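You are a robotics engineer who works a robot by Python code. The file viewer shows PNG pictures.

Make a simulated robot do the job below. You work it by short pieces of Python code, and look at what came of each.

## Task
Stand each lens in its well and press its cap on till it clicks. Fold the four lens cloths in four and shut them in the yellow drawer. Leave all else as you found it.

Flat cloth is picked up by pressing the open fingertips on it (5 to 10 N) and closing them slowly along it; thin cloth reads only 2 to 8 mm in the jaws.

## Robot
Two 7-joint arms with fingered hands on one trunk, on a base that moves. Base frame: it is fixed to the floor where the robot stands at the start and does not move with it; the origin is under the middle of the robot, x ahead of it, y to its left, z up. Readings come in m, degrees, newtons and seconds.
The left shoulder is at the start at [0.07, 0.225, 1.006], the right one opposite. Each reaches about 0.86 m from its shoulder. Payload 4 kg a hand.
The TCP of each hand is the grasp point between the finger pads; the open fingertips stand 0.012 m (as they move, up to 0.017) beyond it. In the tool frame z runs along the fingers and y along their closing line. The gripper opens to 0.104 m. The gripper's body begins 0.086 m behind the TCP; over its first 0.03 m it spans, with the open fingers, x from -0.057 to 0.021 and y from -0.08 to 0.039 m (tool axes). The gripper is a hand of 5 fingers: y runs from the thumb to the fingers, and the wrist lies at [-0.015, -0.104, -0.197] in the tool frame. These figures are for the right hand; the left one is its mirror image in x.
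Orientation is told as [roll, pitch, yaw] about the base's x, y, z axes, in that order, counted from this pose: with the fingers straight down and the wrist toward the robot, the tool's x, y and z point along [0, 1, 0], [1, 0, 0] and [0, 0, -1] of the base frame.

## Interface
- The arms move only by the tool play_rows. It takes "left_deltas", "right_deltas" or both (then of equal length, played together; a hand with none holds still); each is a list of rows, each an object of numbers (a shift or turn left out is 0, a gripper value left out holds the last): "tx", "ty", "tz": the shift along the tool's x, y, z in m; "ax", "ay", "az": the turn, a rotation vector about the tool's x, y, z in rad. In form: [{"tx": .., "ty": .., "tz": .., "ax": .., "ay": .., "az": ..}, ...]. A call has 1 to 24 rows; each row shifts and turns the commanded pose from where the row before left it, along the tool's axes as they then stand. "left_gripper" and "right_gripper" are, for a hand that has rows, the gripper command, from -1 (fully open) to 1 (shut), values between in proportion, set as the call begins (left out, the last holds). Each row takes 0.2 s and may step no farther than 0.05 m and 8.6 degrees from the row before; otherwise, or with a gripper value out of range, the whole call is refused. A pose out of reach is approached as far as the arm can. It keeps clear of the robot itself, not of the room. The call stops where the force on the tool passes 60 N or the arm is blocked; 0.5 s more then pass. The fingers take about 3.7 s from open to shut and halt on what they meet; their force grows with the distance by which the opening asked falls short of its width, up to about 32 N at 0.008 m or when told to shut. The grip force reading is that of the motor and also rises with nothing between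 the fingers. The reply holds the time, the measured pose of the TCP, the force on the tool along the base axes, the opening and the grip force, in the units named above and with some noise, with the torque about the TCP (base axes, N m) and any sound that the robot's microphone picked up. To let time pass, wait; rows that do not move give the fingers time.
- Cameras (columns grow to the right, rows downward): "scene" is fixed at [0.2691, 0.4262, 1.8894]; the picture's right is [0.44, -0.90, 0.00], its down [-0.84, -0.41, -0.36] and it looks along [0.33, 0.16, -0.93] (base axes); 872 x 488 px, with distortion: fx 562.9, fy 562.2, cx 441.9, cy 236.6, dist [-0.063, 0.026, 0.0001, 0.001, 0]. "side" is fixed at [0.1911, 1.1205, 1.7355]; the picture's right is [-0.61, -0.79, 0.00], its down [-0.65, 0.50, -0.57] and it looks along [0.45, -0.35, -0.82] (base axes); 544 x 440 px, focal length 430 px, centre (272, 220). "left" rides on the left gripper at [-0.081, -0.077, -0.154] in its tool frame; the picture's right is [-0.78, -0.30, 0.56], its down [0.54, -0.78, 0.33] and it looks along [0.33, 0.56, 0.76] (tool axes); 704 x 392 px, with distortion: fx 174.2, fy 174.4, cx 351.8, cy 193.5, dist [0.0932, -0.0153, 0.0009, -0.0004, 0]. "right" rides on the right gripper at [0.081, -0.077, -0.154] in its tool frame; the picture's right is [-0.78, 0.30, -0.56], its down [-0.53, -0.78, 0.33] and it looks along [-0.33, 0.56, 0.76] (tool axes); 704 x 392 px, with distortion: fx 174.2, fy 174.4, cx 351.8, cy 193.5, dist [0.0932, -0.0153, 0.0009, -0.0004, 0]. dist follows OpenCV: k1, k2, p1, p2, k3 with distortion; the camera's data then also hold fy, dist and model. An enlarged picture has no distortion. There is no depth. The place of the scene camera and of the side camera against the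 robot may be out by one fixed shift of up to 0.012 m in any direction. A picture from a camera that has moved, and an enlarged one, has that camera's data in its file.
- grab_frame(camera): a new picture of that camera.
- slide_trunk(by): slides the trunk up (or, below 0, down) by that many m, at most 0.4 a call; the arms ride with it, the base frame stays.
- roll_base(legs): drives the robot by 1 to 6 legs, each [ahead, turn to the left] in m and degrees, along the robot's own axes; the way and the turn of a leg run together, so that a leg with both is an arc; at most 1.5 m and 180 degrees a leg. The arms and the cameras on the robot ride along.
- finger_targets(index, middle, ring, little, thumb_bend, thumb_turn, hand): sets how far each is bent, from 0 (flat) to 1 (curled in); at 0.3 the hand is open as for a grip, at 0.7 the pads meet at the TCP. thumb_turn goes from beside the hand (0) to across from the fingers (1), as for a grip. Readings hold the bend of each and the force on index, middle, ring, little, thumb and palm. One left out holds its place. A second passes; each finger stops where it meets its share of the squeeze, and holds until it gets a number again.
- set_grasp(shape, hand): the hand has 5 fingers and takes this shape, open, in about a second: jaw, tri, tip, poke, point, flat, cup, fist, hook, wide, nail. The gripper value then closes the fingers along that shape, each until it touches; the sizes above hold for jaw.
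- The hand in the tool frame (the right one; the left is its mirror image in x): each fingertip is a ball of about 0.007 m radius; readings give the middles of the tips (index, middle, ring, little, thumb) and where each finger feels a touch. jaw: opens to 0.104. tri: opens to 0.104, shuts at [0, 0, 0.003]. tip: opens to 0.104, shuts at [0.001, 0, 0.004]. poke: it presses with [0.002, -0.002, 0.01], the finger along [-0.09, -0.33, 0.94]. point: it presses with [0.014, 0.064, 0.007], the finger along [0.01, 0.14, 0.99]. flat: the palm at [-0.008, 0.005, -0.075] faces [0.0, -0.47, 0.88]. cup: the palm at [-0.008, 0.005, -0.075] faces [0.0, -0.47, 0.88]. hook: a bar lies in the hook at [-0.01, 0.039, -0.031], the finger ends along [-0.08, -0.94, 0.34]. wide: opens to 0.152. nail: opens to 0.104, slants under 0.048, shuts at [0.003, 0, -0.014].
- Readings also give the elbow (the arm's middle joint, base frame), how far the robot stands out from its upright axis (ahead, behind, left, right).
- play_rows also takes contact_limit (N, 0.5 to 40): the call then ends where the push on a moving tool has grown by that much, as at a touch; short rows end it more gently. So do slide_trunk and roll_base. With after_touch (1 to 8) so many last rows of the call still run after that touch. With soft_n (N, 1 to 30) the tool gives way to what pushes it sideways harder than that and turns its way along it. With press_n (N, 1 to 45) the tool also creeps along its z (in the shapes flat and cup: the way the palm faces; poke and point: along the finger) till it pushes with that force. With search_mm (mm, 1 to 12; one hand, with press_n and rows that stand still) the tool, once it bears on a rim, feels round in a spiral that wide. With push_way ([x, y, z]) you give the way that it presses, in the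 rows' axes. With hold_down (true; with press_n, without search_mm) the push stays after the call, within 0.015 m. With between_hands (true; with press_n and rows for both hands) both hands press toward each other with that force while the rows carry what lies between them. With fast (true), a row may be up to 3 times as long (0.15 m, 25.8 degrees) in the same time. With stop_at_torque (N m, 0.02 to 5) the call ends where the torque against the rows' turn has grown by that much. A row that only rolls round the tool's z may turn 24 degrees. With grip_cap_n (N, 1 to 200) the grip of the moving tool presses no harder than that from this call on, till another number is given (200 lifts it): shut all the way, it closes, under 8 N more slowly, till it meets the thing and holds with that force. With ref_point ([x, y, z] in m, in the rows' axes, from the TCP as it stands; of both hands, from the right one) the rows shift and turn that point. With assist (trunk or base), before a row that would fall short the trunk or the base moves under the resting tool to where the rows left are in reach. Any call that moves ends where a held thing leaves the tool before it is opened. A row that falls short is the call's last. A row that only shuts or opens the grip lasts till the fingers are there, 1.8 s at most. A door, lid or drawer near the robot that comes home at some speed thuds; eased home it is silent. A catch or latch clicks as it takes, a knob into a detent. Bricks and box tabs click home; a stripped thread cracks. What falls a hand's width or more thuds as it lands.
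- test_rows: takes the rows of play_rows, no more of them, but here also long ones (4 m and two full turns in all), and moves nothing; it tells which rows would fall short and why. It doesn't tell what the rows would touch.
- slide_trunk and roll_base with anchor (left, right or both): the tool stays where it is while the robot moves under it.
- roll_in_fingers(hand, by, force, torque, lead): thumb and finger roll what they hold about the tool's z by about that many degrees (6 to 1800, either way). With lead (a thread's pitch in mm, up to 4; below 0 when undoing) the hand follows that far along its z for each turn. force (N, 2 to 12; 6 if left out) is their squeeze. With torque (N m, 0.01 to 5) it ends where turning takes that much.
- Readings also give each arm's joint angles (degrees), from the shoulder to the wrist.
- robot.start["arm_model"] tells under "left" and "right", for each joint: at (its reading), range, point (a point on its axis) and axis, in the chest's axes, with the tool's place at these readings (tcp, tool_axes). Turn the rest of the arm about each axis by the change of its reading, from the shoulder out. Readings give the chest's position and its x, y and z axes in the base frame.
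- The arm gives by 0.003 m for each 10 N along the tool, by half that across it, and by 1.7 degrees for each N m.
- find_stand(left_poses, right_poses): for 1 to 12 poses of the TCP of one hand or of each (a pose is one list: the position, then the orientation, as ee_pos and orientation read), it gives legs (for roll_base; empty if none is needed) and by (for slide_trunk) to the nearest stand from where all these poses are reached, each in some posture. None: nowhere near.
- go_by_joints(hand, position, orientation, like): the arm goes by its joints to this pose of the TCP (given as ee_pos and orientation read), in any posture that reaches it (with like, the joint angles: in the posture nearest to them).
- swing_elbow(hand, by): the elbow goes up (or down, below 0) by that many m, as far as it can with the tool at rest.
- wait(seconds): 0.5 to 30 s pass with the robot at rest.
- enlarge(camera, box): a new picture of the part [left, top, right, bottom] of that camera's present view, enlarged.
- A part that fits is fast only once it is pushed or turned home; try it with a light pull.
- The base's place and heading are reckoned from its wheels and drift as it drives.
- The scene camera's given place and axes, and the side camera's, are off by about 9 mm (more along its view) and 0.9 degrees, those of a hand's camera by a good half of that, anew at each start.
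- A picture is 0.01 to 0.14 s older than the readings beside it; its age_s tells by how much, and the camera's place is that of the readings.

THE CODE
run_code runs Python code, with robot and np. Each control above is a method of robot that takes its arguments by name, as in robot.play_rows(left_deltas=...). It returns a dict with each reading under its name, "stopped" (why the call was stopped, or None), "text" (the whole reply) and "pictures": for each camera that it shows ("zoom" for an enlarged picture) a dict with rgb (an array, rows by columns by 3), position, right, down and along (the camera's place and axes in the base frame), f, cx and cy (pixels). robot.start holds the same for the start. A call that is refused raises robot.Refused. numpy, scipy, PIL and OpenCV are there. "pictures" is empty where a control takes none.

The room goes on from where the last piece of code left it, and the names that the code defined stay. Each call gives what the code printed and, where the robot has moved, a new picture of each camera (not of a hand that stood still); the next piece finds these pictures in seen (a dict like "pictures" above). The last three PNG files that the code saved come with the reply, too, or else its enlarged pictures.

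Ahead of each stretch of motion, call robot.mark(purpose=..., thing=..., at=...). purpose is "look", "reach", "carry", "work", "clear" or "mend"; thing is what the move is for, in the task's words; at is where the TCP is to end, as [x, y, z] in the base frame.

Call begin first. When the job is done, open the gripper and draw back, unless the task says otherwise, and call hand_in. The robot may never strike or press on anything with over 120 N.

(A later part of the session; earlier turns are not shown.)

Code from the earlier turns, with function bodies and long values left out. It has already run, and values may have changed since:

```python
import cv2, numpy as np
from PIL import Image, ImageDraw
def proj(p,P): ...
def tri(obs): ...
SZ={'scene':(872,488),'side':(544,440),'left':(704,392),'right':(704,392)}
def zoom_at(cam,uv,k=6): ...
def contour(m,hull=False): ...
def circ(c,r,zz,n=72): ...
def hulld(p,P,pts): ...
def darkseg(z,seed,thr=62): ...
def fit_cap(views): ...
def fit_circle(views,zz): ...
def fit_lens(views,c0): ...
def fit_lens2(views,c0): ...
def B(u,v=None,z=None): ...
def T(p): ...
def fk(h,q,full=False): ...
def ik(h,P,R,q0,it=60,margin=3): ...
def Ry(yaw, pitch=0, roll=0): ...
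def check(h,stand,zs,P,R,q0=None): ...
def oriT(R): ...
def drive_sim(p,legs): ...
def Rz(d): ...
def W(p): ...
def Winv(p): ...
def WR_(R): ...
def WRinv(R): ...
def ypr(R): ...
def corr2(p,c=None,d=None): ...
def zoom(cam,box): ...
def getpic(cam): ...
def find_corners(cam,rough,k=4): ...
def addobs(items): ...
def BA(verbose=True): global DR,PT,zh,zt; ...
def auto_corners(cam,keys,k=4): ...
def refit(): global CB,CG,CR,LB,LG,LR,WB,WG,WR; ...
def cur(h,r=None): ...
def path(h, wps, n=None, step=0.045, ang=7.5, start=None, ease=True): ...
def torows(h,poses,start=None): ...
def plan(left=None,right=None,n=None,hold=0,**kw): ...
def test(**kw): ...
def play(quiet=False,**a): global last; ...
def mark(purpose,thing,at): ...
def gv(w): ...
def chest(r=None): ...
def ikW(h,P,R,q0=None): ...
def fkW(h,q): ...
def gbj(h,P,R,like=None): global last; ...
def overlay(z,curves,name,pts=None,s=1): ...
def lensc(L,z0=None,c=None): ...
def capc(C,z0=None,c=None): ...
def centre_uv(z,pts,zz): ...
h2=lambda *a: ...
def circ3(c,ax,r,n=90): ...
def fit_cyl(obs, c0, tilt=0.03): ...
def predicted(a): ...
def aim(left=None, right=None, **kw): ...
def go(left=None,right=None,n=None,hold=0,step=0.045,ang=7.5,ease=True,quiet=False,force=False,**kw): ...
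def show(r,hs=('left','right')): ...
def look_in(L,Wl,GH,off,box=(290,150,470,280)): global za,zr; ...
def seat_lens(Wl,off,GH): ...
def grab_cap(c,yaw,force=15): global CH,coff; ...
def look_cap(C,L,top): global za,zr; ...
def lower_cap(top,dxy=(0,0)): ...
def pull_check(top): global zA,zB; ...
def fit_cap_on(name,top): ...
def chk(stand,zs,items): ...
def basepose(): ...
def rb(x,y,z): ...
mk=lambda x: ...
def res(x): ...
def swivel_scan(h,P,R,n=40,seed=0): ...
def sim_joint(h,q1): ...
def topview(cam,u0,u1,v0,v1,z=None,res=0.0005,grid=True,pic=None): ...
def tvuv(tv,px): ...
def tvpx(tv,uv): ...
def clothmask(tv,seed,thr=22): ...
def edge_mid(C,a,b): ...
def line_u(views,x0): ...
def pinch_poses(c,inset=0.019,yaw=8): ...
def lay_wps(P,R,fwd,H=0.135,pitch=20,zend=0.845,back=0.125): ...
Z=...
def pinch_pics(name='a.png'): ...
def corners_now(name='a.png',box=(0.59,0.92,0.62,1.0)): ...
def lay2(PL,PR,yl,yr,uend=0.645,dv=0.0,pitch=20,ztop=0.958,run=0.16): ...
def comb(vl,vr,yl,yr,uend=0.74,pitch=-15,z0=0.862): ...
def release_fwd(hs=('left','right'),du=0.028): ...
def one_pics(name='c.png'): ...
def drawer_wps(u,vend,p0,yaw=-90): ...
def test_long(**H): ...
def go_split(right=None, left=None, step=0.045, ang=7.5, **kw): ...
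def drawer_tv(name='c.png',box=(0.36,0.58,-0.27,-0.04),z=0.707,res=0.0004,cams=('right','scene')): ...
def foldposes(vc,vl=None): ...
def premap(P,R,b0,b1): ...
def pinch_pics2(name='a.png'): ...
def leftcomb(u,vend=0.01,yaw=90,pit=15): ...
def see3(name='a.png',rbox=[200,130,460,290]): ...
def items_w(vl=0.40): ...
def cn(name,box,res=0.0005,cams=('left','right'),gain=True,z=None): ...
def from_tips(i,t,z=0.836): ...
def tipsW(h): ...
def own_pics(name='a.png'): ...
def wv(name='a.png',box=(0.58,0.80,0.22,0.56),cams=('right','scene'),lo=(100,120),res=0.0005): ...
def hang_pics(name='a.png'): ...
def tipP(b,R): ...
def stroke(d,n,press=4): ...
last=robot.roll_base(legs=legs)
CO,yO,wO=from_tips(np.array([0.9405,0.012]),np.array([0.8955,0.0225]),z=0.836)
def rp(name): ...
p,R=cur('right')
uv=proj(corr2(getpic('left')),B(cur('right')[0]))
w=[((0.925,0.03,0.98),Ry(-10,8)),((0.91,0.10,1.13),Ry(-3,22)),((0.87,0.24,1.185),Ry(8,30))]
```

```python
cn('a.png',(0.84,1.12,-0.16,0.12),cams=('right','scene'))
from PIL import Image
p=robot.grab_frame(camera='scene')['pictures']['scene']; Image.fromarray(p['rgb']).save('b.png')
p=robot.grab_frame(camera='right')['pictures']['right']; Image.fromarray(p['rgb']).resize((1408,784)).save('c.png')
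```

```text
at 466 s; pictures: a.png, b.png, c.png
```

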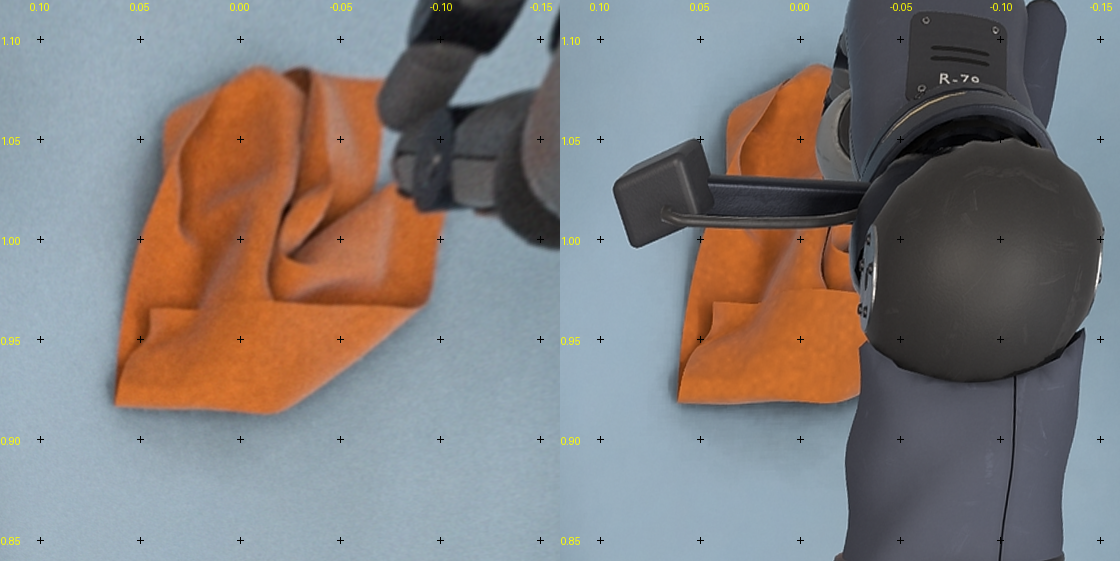

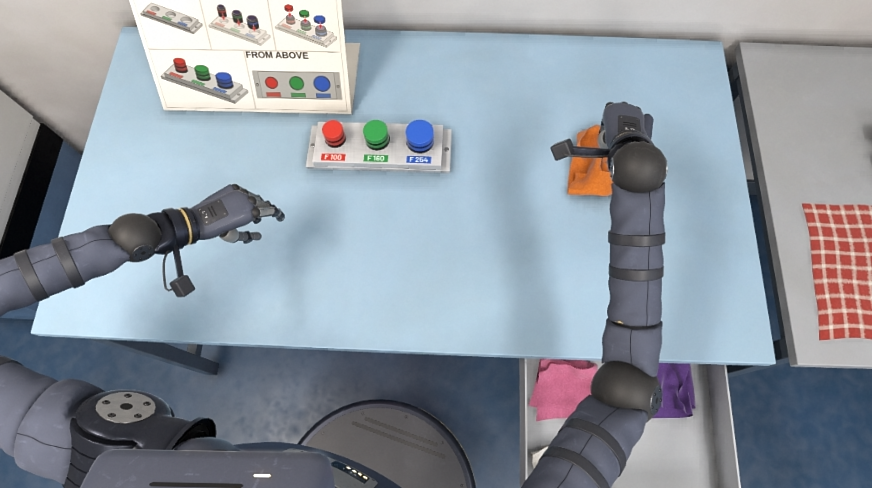

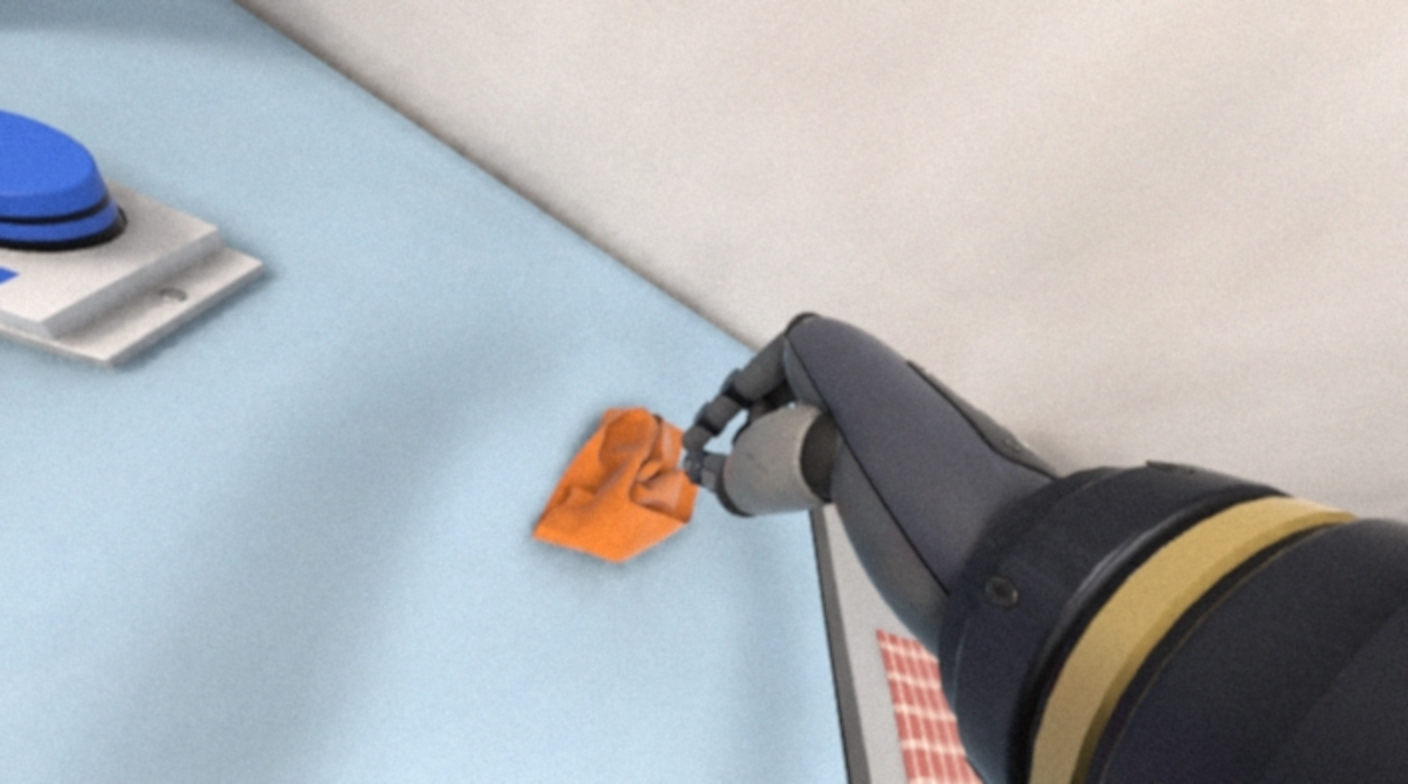

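```python
Image.fromarray(zoom('right',[250,190,370,290])['rgb']).resize((1200,1000),Image.LANCZOS).save('a.png')
uv=proj(corr2(getpic('side')),B(np.array([0.99,-0.01,0.83]))); print(uv)
M=Image.new('RGB',(1408,560))
M.paste(Image.fromarray(zoom_at('side',uv,7)['rgb']),(0,0))
uv=proj(corr2(getpic('left')),B(np.array([0.99,-0.01,0.83]))); print(uv)
M.paste(Image.fromarray(zoom_at('left',uv,7)['rgb']),(704,0))
M.save('b.png')
```

```text
[320.104  117.2731]
[391.6628  91.7897]
at 466 s; pictures: a.png, b.png
```

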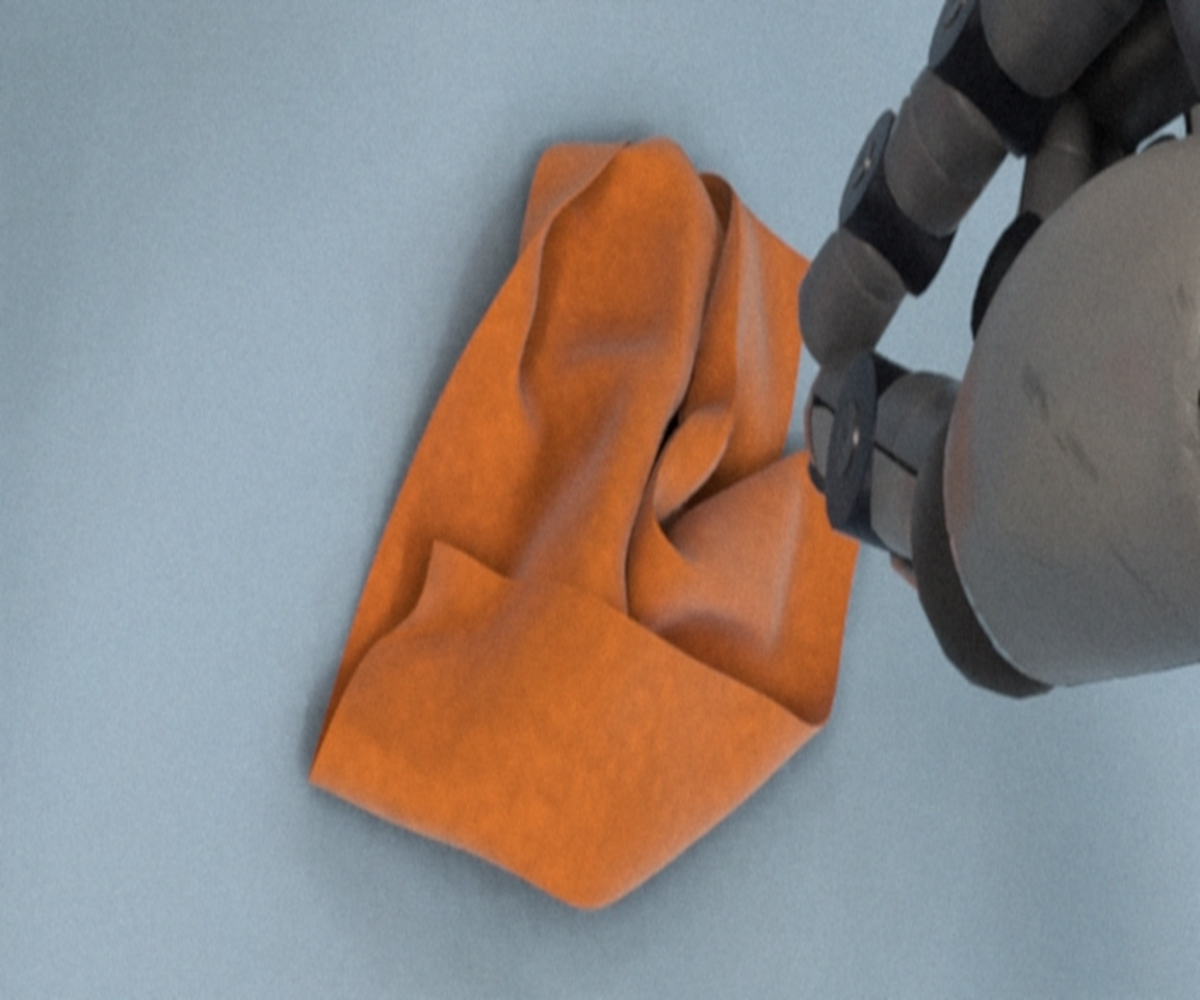

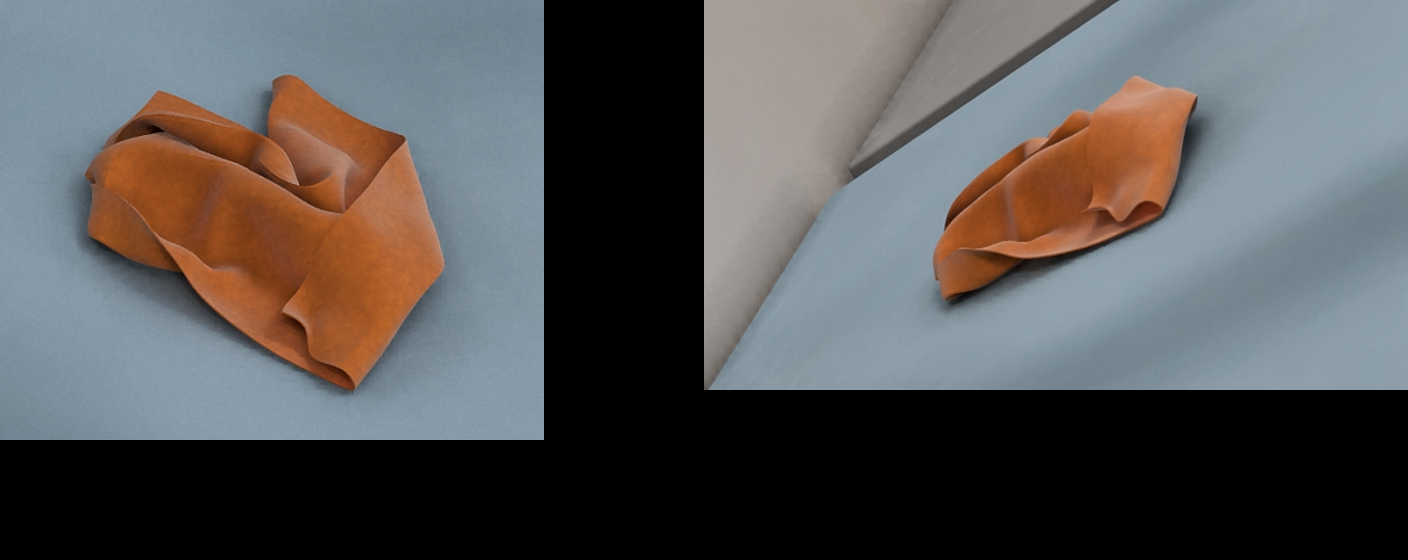

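```python
Pq=np.array([0.955,0.04,0.835])
PIC={}
M=Image.new('RGB',(1408,880))
for i,(c,k) in enumerate((('right',12),('side',16),('left',16),('scene',14))):
    uv=proj(corr2(getpic(c)),B(Pq)); PIC[c]=zoom_at(c,uv,k); print(c,PIC[c]['rgb'].shape)
    M.paste(Image.fromarray(PIC[c]['rgb']).crop((0,0,704,440)),(704*(i%2),440*(i//2)))
M.save('a.png')
```

```text
right (390, 704, 3)
side (440, 544, 3)
left (390, 704, 3)
scene (487, 872, 3)
at 466 s; pictures: a.png
```

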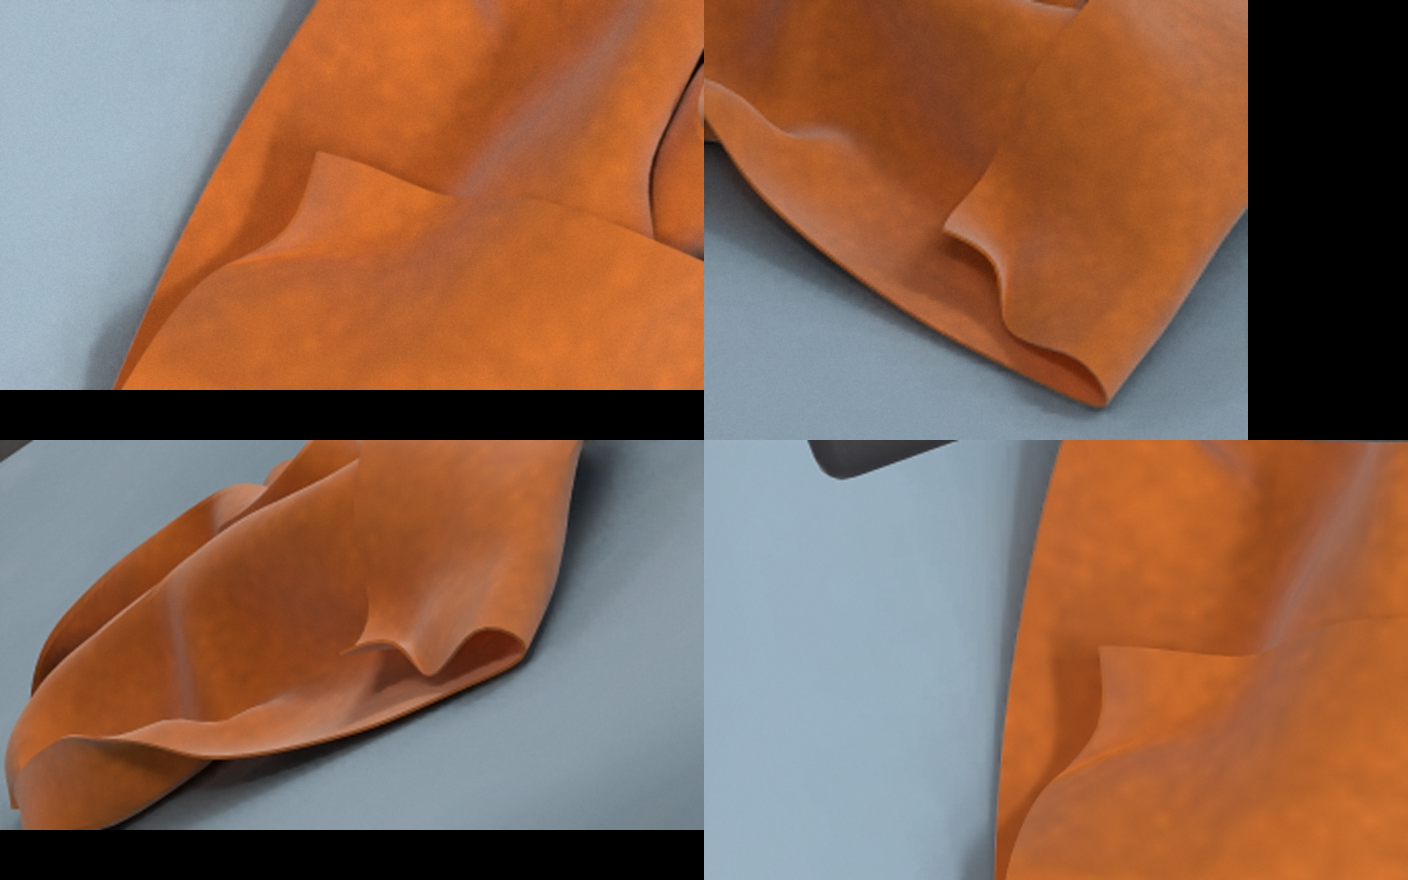

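```python
def t4(d):
    X,r=tri([(corr2(PIC[c]),np.array(uv,float)) for c,uv in d.items()]); return T(X).round(4),r
print('A',t4({'right':(318,152),'side':(944-704,233),'left':(339,654-440),'scene':(1100-704,646-440)}))
print('A rs',t4({'right':(318,152),'side':(944-704,233)}))
print('A ss',t4({'scene':(1100-704,646-440),'side':(944-704,233)}))
print('fold',t4({'side':(1107-704,403),'left':(525,650-440)}))
print('valley',t4({'side':(1008-704,327),'left':(428,674-440),'right':(225,264)}))
print('crest',t4({'side':(995-704,262),'left':(395,645-440),'right':(295,215)}))
print(basepose(), chest())
print(last['right_fingertips'])
```

```text
A (array([0.9592, 0.0477, 0.8379]), [0.0009, 0.0006, 0.0022, 0.0016])
A rs (array([0.9591, 0.0488, 0.8388]), [0.0003, 0.0003])
A ss (array([0.9604, 0.0474, 0.8379]), [0.0006, 0.0006])
fold (array([0.9173, 0.0578, 0.8221]), [0.0012, 0.0012])
valley (array([0.9415, 0.0532, 0.8262]), [0.0008, 0.0023, 0.0015])
crest (array([0.9485, 0.0466, 0.8335]), [0.001, 0.0029, 0.0023])
[  0.2706   0.4711 -16.5902] (array([0.271 , 0.4696, 1.1935]), array([[ 0.9578,  0.2876, -0.0002],
       [-0.2876,  0.9578,  0.0003],
       [ 0.0003, -0.0002,  1.    ]]))
[[0.0022, 0.0065, 0.0037], [-0.0089, -0.0041, -0.0478], [-0.0247, -0.0085, -0.0553], [-0.0357, -0.0077, -0.0629], [-0.0022, -0.006, 0.0033]]
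at 466 s; pictures: none, as the robot has not moved
```

```python
print(last['left_fingertips'])
for yaw in (-20,-10,0):
  for pit in (0,4,8):
    try:
        a,ok,t=aim(right=[((0.947,0.037,0.90),Ry(yaw,pit)),((0.947,0.037,0.84),Ry(yaw,pit))])
        print(yaw,pit,ok,t[:200])
    except Exception as e: print(yaw,pit,e)
print(last['text'])
```

```text
[[0.0001, 0.027, 0.0043], [0.0083, -0.004, -0.0483], [0.0256, -0.0065, -0.0555], [0.0357, -0.0071, -0.062], [0.0004, -0.0277, 0.0026]]
-20 0 True every row is in reach
-20 4 True every row is in reach
-20 8 True every row is in reach
-10 0 True every row is in reach
-10 4 True every row is in reach
-10 8 True every row is in reach
0 0 True every row is in reach
0 4 True every row is in reach
0 8 True every row is in reach
t: 466.2
left_ee_pos: [0.4681, 0.8622, 0.9503]
left_orientation: [0.1, -20.1, -32.8]
left_contact_force: [-0.4, -0.5, -1.4]
left_ft_torque: [-0.11, -0.19, -0.17]
left_grip_width: 0.0409
left_gripper_force: 0.1
left_shape: tip
left_bend: [0.54, 0.93, 0.95, 0.96, 0.54, 1.0]
left_finger forces: [0.0, 0.1, 0.1, 0.0, 0.0, 0.0]
left_fingertips: [[0.0001, 0.027, 0.0043], [0.0083, -0.004, -0.0483], [0.0256, -0.0065, -0.0555], [0.0357, -0.0071, -0.062], [0.0004, -0.0277, 0.0026]]
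left_joint angles: [30.9, 95.8, -53.8, 127.7, 90.4, -12.2, -12.0]
left_elbow: [0.078, 1.091, 1.214]
right_ee_pos: [0.8268, 0.3835, 1.0244]
right_orientation: [-0.3, -11.4, 14.1]
right_contact_force: [1.2, -0.3, -1.9]
right_ft_torque: [-0.02, -0.06, 0.21]
right_grip_width: 0.0
right_gripper_force: 4.6
right_shape: tip
right_bend: [0.69, 0.94, 0.96, 0.97, 0.7, 1.0]
right_finger forces: [0.1, 0.0, 0.0, 0.0, 0.0, 0.1]
right_fingertips: [[0.0022, 0.0065, 0.0037], [-0.0089, -0.0041, -0.0478], [-0.0247, -0.0085, -0.0553], [-0.0357, -0.0077, -0.0629], [-0.0022, -0.006, 0.0033]]
right_joint angles: [60.6, 22.7, -29.3, 71.9, 33.0, -72.1, 11.1]
right_elbow: [0.439, 0.224, 1.057]
right joints allow a turn about the tool's z of: [100.0, -60.0]
trunk travel left (down, up): [-0.689, 0.251]
robot x, y, heading: [0.0594, 0.5336, 5.7]
stands out: [0.79, 0.27, 0.62, 0.42]
chest position: [0.0603, 0.5324, 1.1935]
chest axes: [[0.9953, 0.0972, 0.0003], [-0.0972, 0.9953, -0.0002], [-0.0003, 0.0002, 1.0]]
stopped in row 7 (right hand): the held thing left the tool; the commanded pose is now the measured one
at 466 s; pictures: scene, side
```

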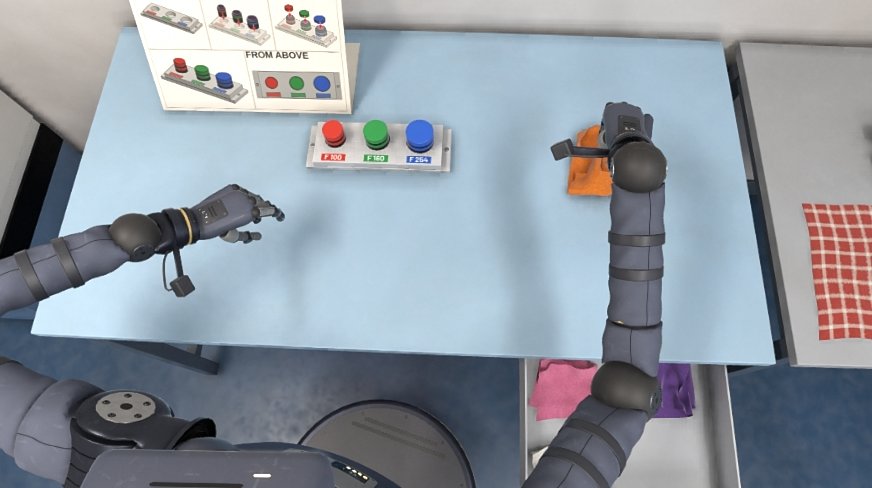

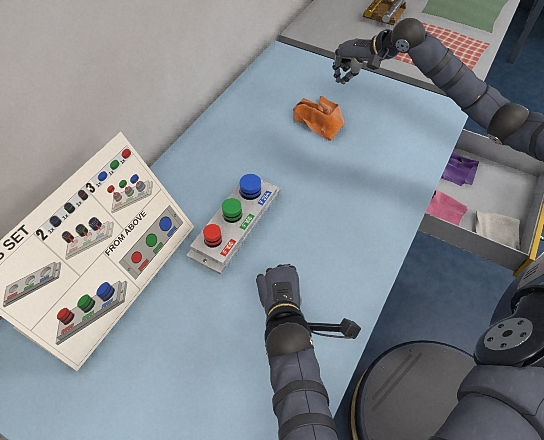

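```python
mark('mend','orange lens cloth',(0.947,0.037,0.838))
last=robot.set_grasp(shape='tri',hand='right')
go(right=[((0.945,0.037,0.92),Ry(-3,2)),((0.947,0.037,0.858),Ry(-3,0))],right_gripper=gv(0.038),grip_cap_n=12,step=0.03,hold=2)
print(last['right_fingertips']); print(tipsW('right').round(4))
see3('a.png',rbox=[255,160,425,280])
```

```text
t 469.8 stopped None
  right pos [0.9457 0.037  0.8578] ypr [-3.   0.1 -0.1] F [0.2, 0.1, -0.3] w 0.0378 g 0.1 [0.0, 0.0, 0.1, 0.0, 0.0, 0.0] elb [0.54 0.09 1.05] q [ 62.  13. -32.  38.  38. -56.  -7.]
[[0.0073, 0.0264, 0.0031], [-0.0093, 0.0258, 0.0036], [-0.0245, -0.0087, -0.0561], [-0.0356, -0.0076, -0.0619], [0.0005, -0.0255, 0.0031]]
[[0.9725 0.0429 0.8547]
 [0.971  0.0263 0.8542]
 [0.9357 0.013  0.9139]
 [0.9362 0.0019 0.9197]
 [0.9203 0.0388 0.8546]]
at 470 s; pictures: scene, right, side, a.png
```

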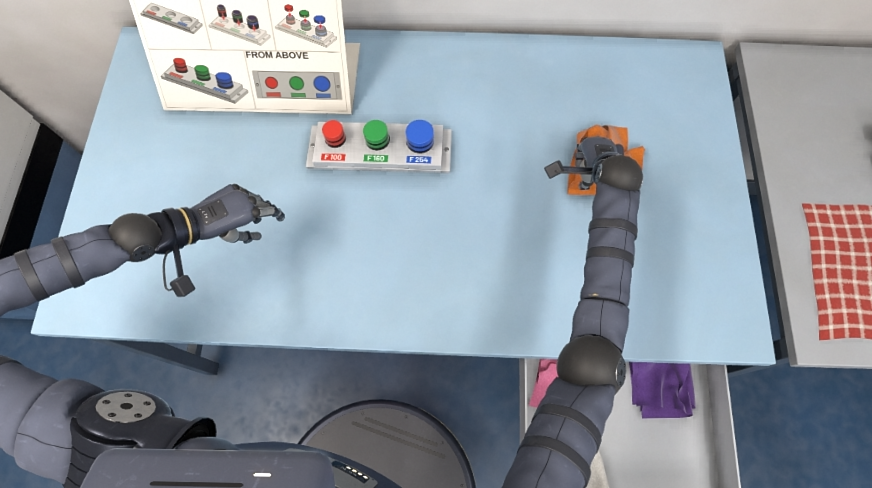

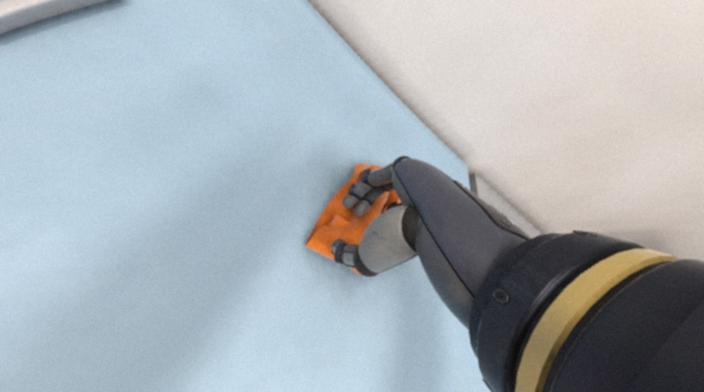

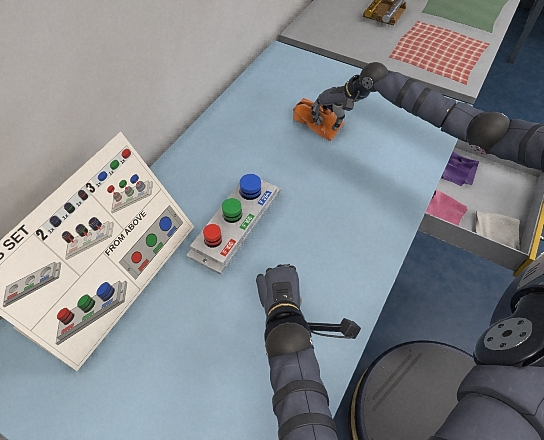

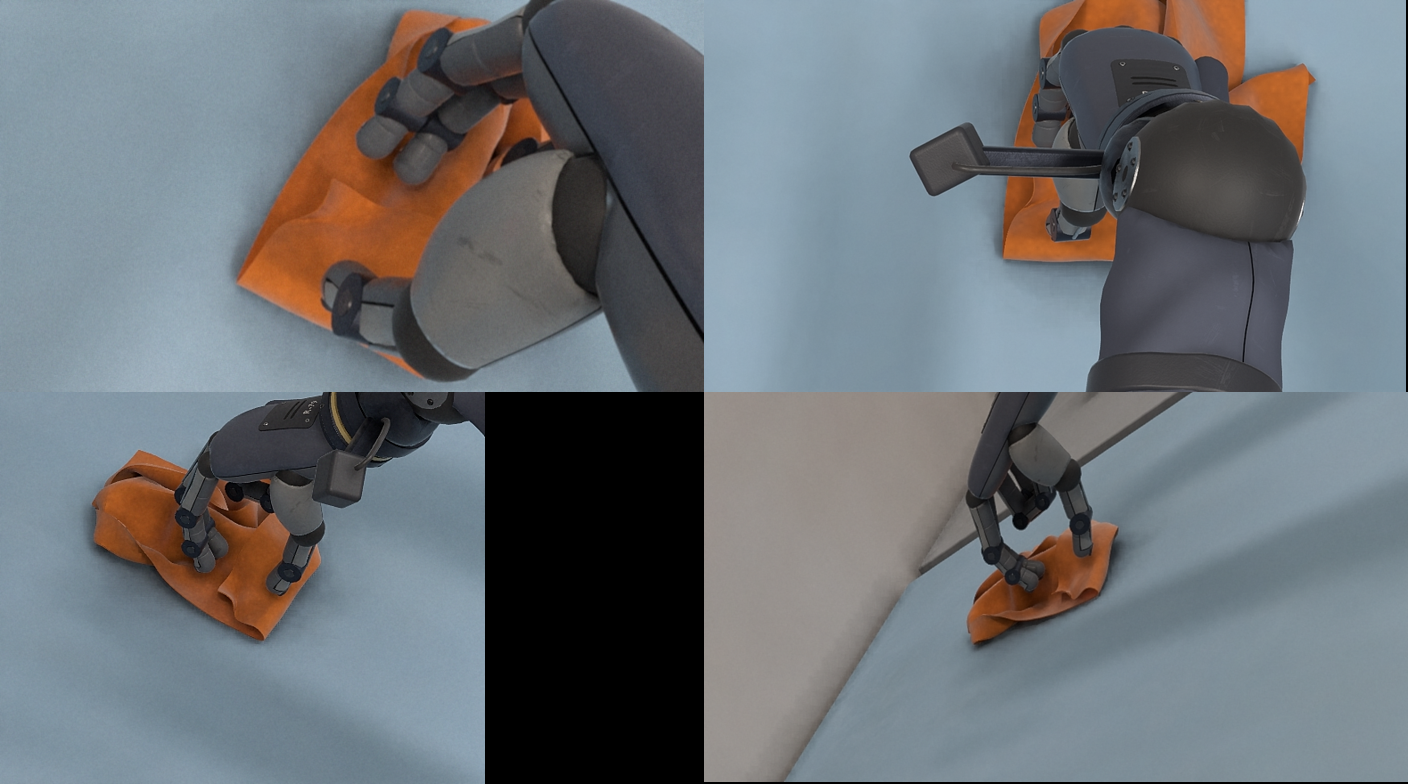

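```python
go(right=[((0.947,0.038,0.8372),Ry(-3,0))],step=0.008,hold=2)
print(tipsW('right').round(4))
def see4(name='a.png',rbox=[290,175,410,265],dz=0.005,ks=(8,10,9)):
    p=cur('right')[0]; M=Image.new('RGB',(1408,784))
    M.paste(Image.fromarray(zoom('right',rbox)['rgb']).resize((704,392)),(0,0))
    for i,(c,k) in enumerate(zip(('scene','side','left'),ks)):
        uv=proj(corr2(getpic(c)),B(p-[0,0,dz]))
        W_,H_=SZ[c]
        if 0<uv[0]<W_ and 0<uv[1]<H_:
            im=Image.fromarray(zoom_at(c,uv,k)['rgb']); im.thumbnail((704,392)); M.paste(im,(704*((i+1)%2),392*((i+1)//2)))
    M.save(name)
see4()
```

```text
t 471.1 stopped None
  right pos [0.9475 0.0383 0.8379] ypr [-3.   0.1 -0.1] F [1.3, 1.1, 1.3] w 0.0381 g 0.1 [0.1, 0.1, 0.1, 0.0, 0.0, 0.1] elb [0.54 0.09 1.05] q [ 61.  12. -31.  34.  38. -53.  -9.]
[[0.9742 0.0442 0.8348]
 [0.9727 0.0277 0.8343]
 [0.939  0.0137 0.893 ]
 [0.9379 0.0032 0.8998]
 [0.9211 0.0405 0.8348]]
at 471 s; pictures: scene, right, side, a.png
```

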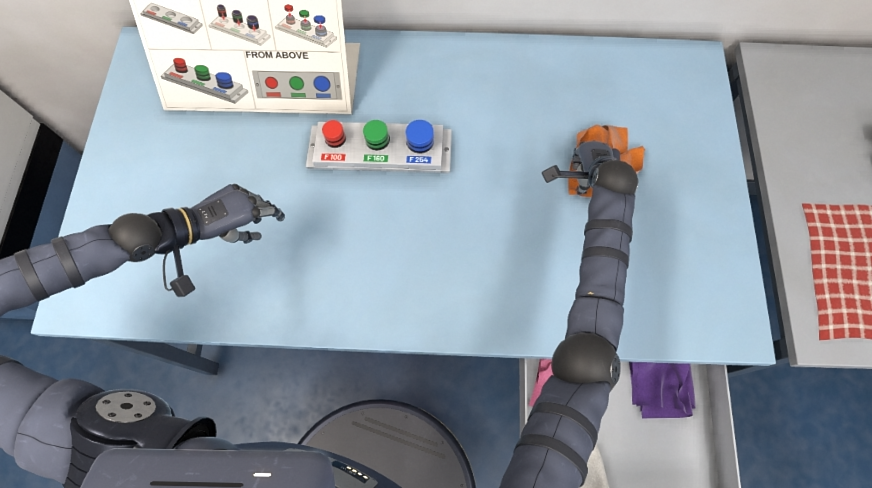

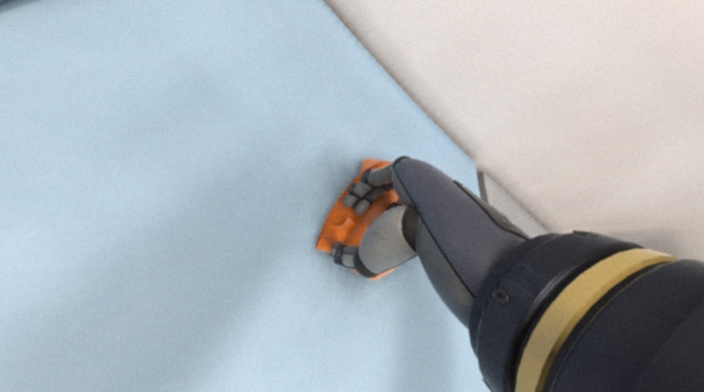

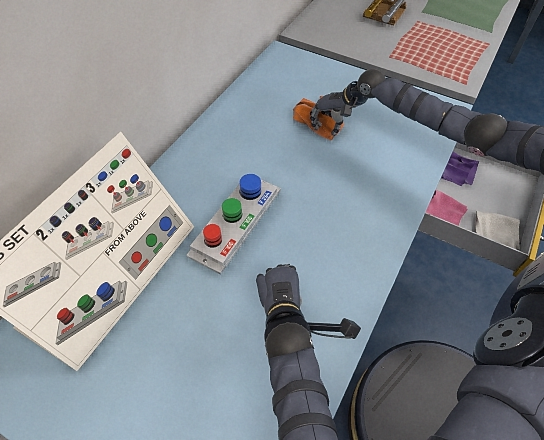

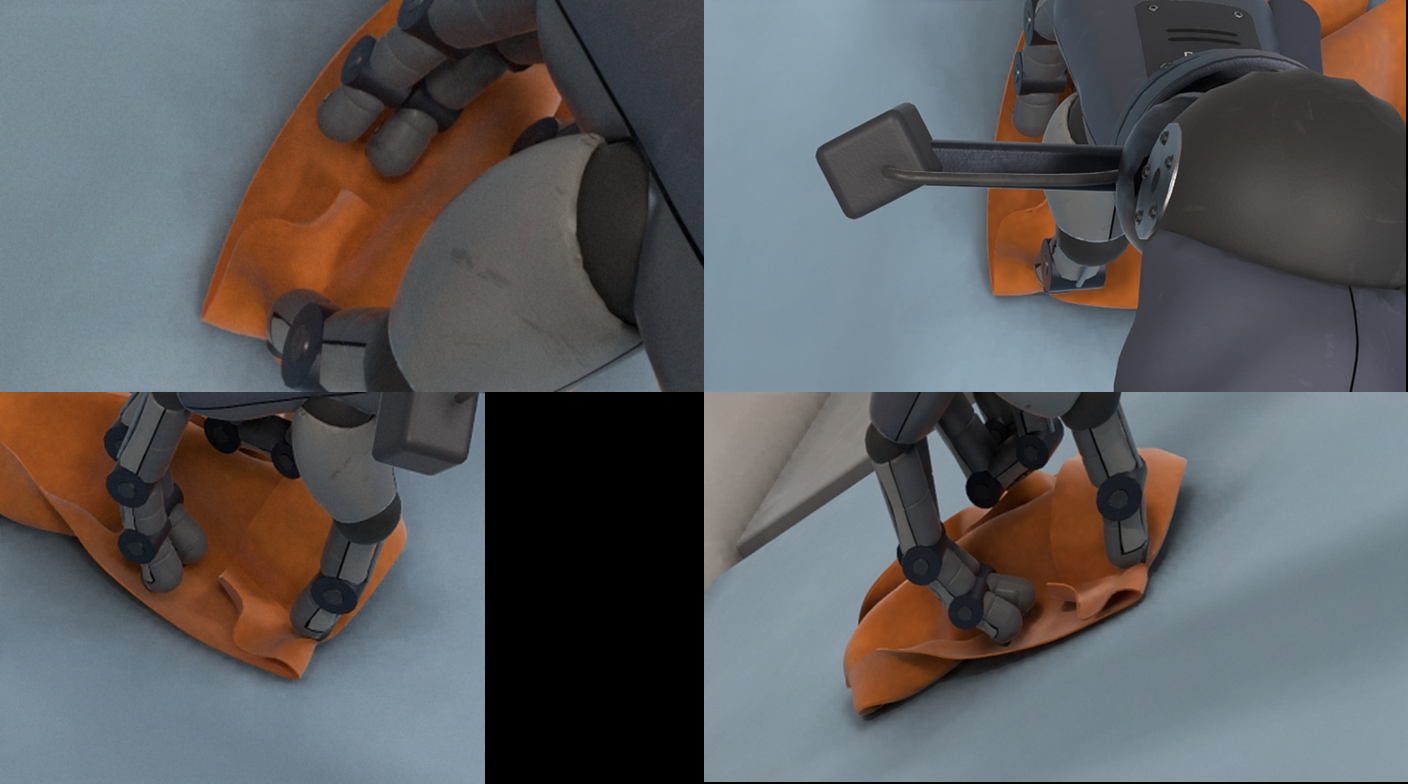

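```python
go(right=[((0.9485,0.037,0.846),Ry(-3,-3))],step=0.01,quiet=True)
go(right=[((0.953,0.036,0.845),Ry(-3,-2))],n=3,right_gripper=gv(0.023),quiet=True)
go(right=[((0.953,0.036,0.837),Ry(-3,0))],n=2,hold=1)
print(tipsW('right').round(4))
see4()
```

```text
t 473.5 stopped None
  right pos [0.9527 0.0363 0.8366] ypr [-3.1 -0.3 -0.2] F [0.5, -0.2, -0.5] w 0.0217 g 0.1 [0.1, 0.1, 0.1, 0.0, 0.0, 0.0] elb [0.55 0.1  1.07] q [ 64.  10. -31.  28.  39. -51. -12.]
[[ 0.9709  0.0435  0.8325]
 [ 0.9712  0.0266  0.8327]
 [ 0.9448  0.0117  0.8915]
 [ 0.9427 -0.      0.8981]
 [ 0.9338  0.0375  0.8339]]
at 474 s; pictures: scene, right, side, a.png
```

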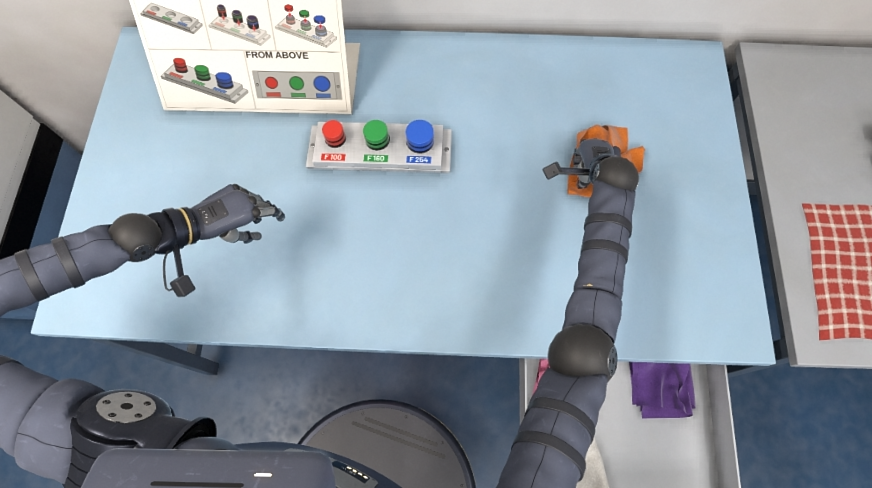

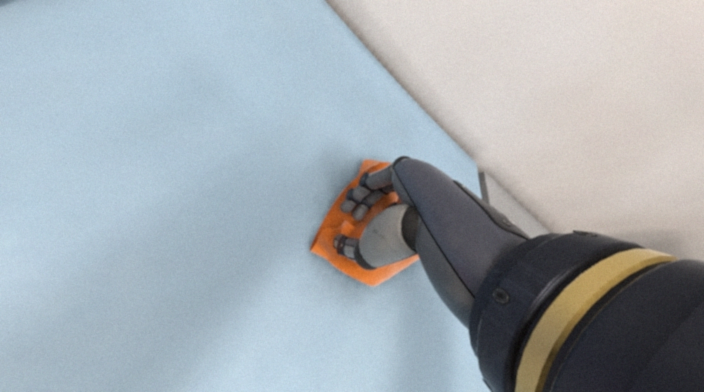

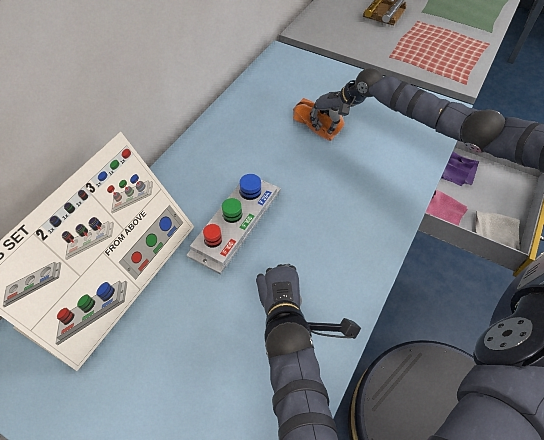

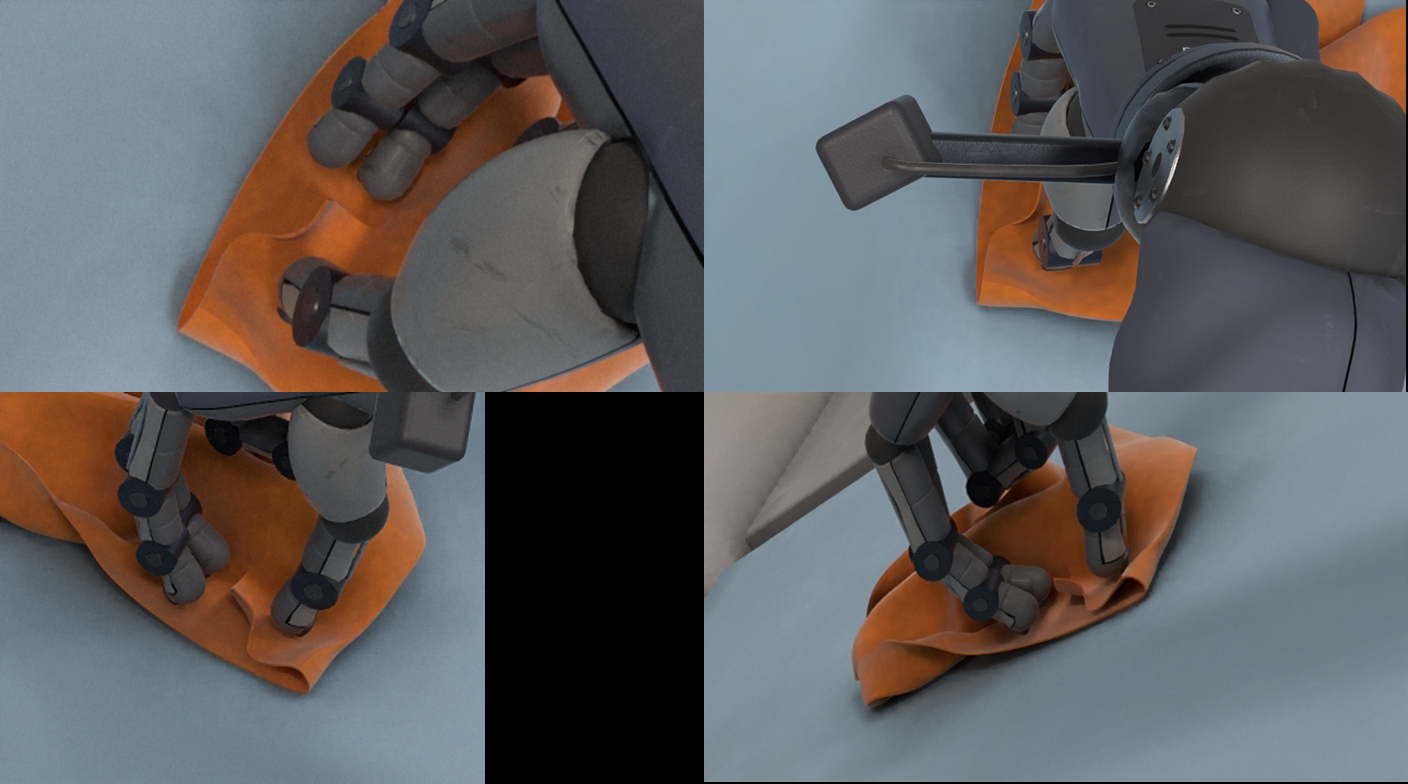

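```python
go(right=[((0.949,0.0365,0.837),Ry(-3,0))],n=4,hold=3,right_gripper=1.0,grip_cap_n=12)
see4('b.png')
print(tipsW('right').round(4))
```

```text
t 475.5 stopped None
  right pos [0.9491 0.0366 0.8369] ypr [-3.1  0.2 -0.1] F [1.1, 0.1, 0.9] w 0.0 g 12.4 [0.1, 0.0, 0.1, 0.0, 0.1, 0.0] elb [0.54 0.1  1.06] q [ 62.  11. -31.  32.  38. -52. -10.]
[[0.9509 0.046  0.8325]
 [0.9505 0.0284 0.8324]
 [0.9409 0.012  0.894 ]
 [0.9396 0.0007 0.8998]
 [0.9464 0.0365 0.8336]]
at 476 s; pictures: scene, right, side, b.png
```

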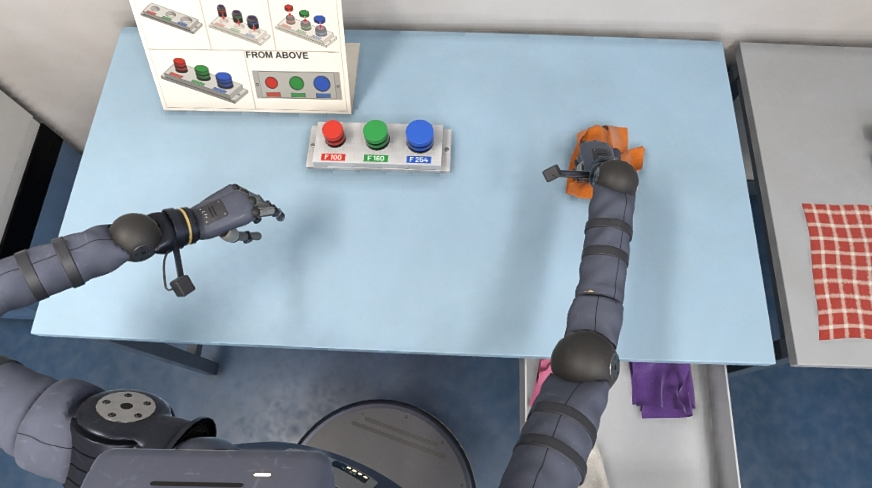

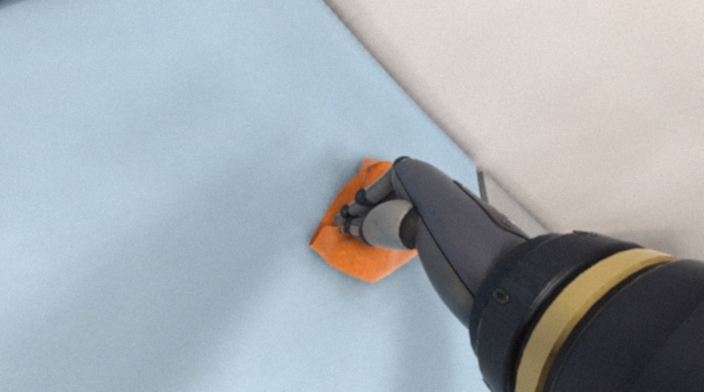

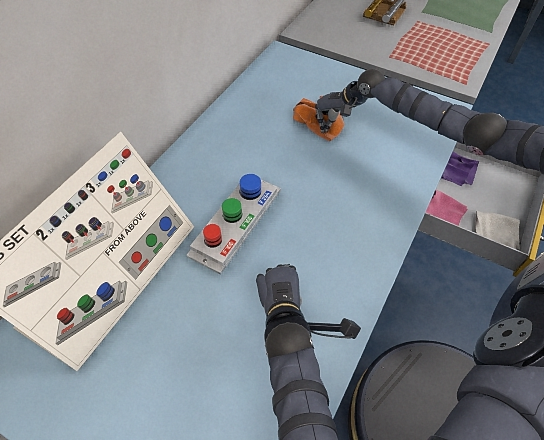

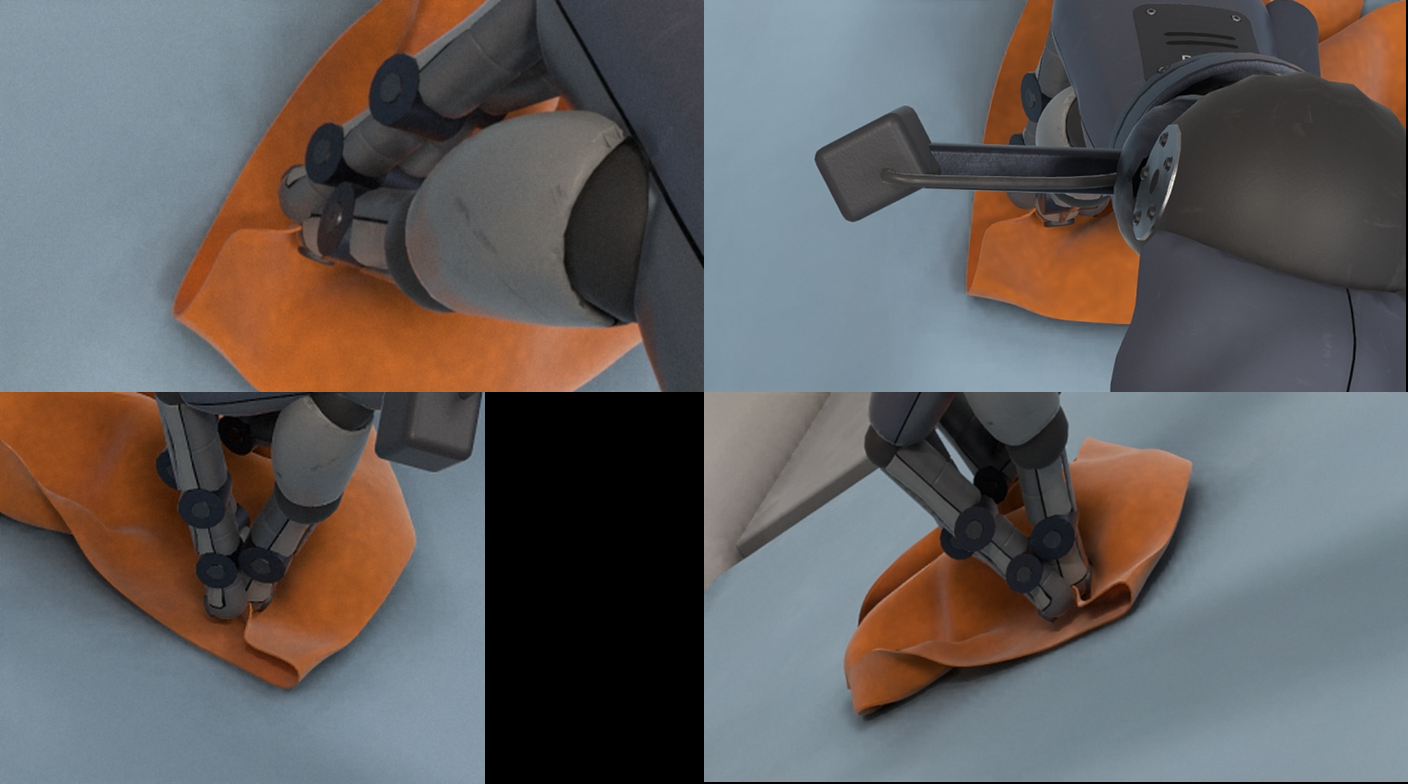

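```python
go(right=[((0.935,0.04,0.868),Ry(-3,1))],step=0.008,hold=1)
see4('a.png',rbox=[270,165,420,285],dz=0.015,ks=(7,8,7))
print(last['text'][-700:])
```

```text
t 477.6 stopped None
  right pos [0.9352 0.0405 0.8668] ypr [-3.1  0.7  0.4] F [-0.2, 0.2, 0.0] w 0.0 g 12.1 [0.0, 0.0, 0.0, 0.0, 0.1, 0.0] elb [0.52 0.08 1.04] q [ 58.  16. -31.  46.  37. -60.  -4.]
per_force: 12.1
right_shape: tri
right_bend: [0.7, 0.71, 1.0, 1.0, 0.7, 1.0]
right_finger forces: [0.0, 0.0, 0.0, 0.0, 0.1, 0.0]
right_fingertips: [[0.009, 0.0006, 0.0033], [-0.0096, 0.001, 0.0037], [-0.025, -0.0053, -0.065], [-0.0366, -0.0059, -0.0698], [-0.0005, -0.0021, 0.004]]
right_joint angles: [58.4, 15.5, -30.8, 46.2, 37.1, -59.7, -4.2]
right_elbow: [0.441, 0.265, 1.04]
right joints allow a turn about the tool's z of: [70.0, -30.0]
trunk travel left (down, up): [-0.689, 0.251]
robot x, y, heading: [0.0594, 0.5336, 5.7]
stands out: [0.8, 0.27, 0.62, 0.37]
chest position: [0.0609, 0.5323, 1.1935]
chest axes: [[0.9953, 0.0972, -0.0002], [-0.0972, 0.9953, -0.0001], [0.0002, 0.0001, 1.0]]
at 478 s; pictures: scene, right, side, a.png
```

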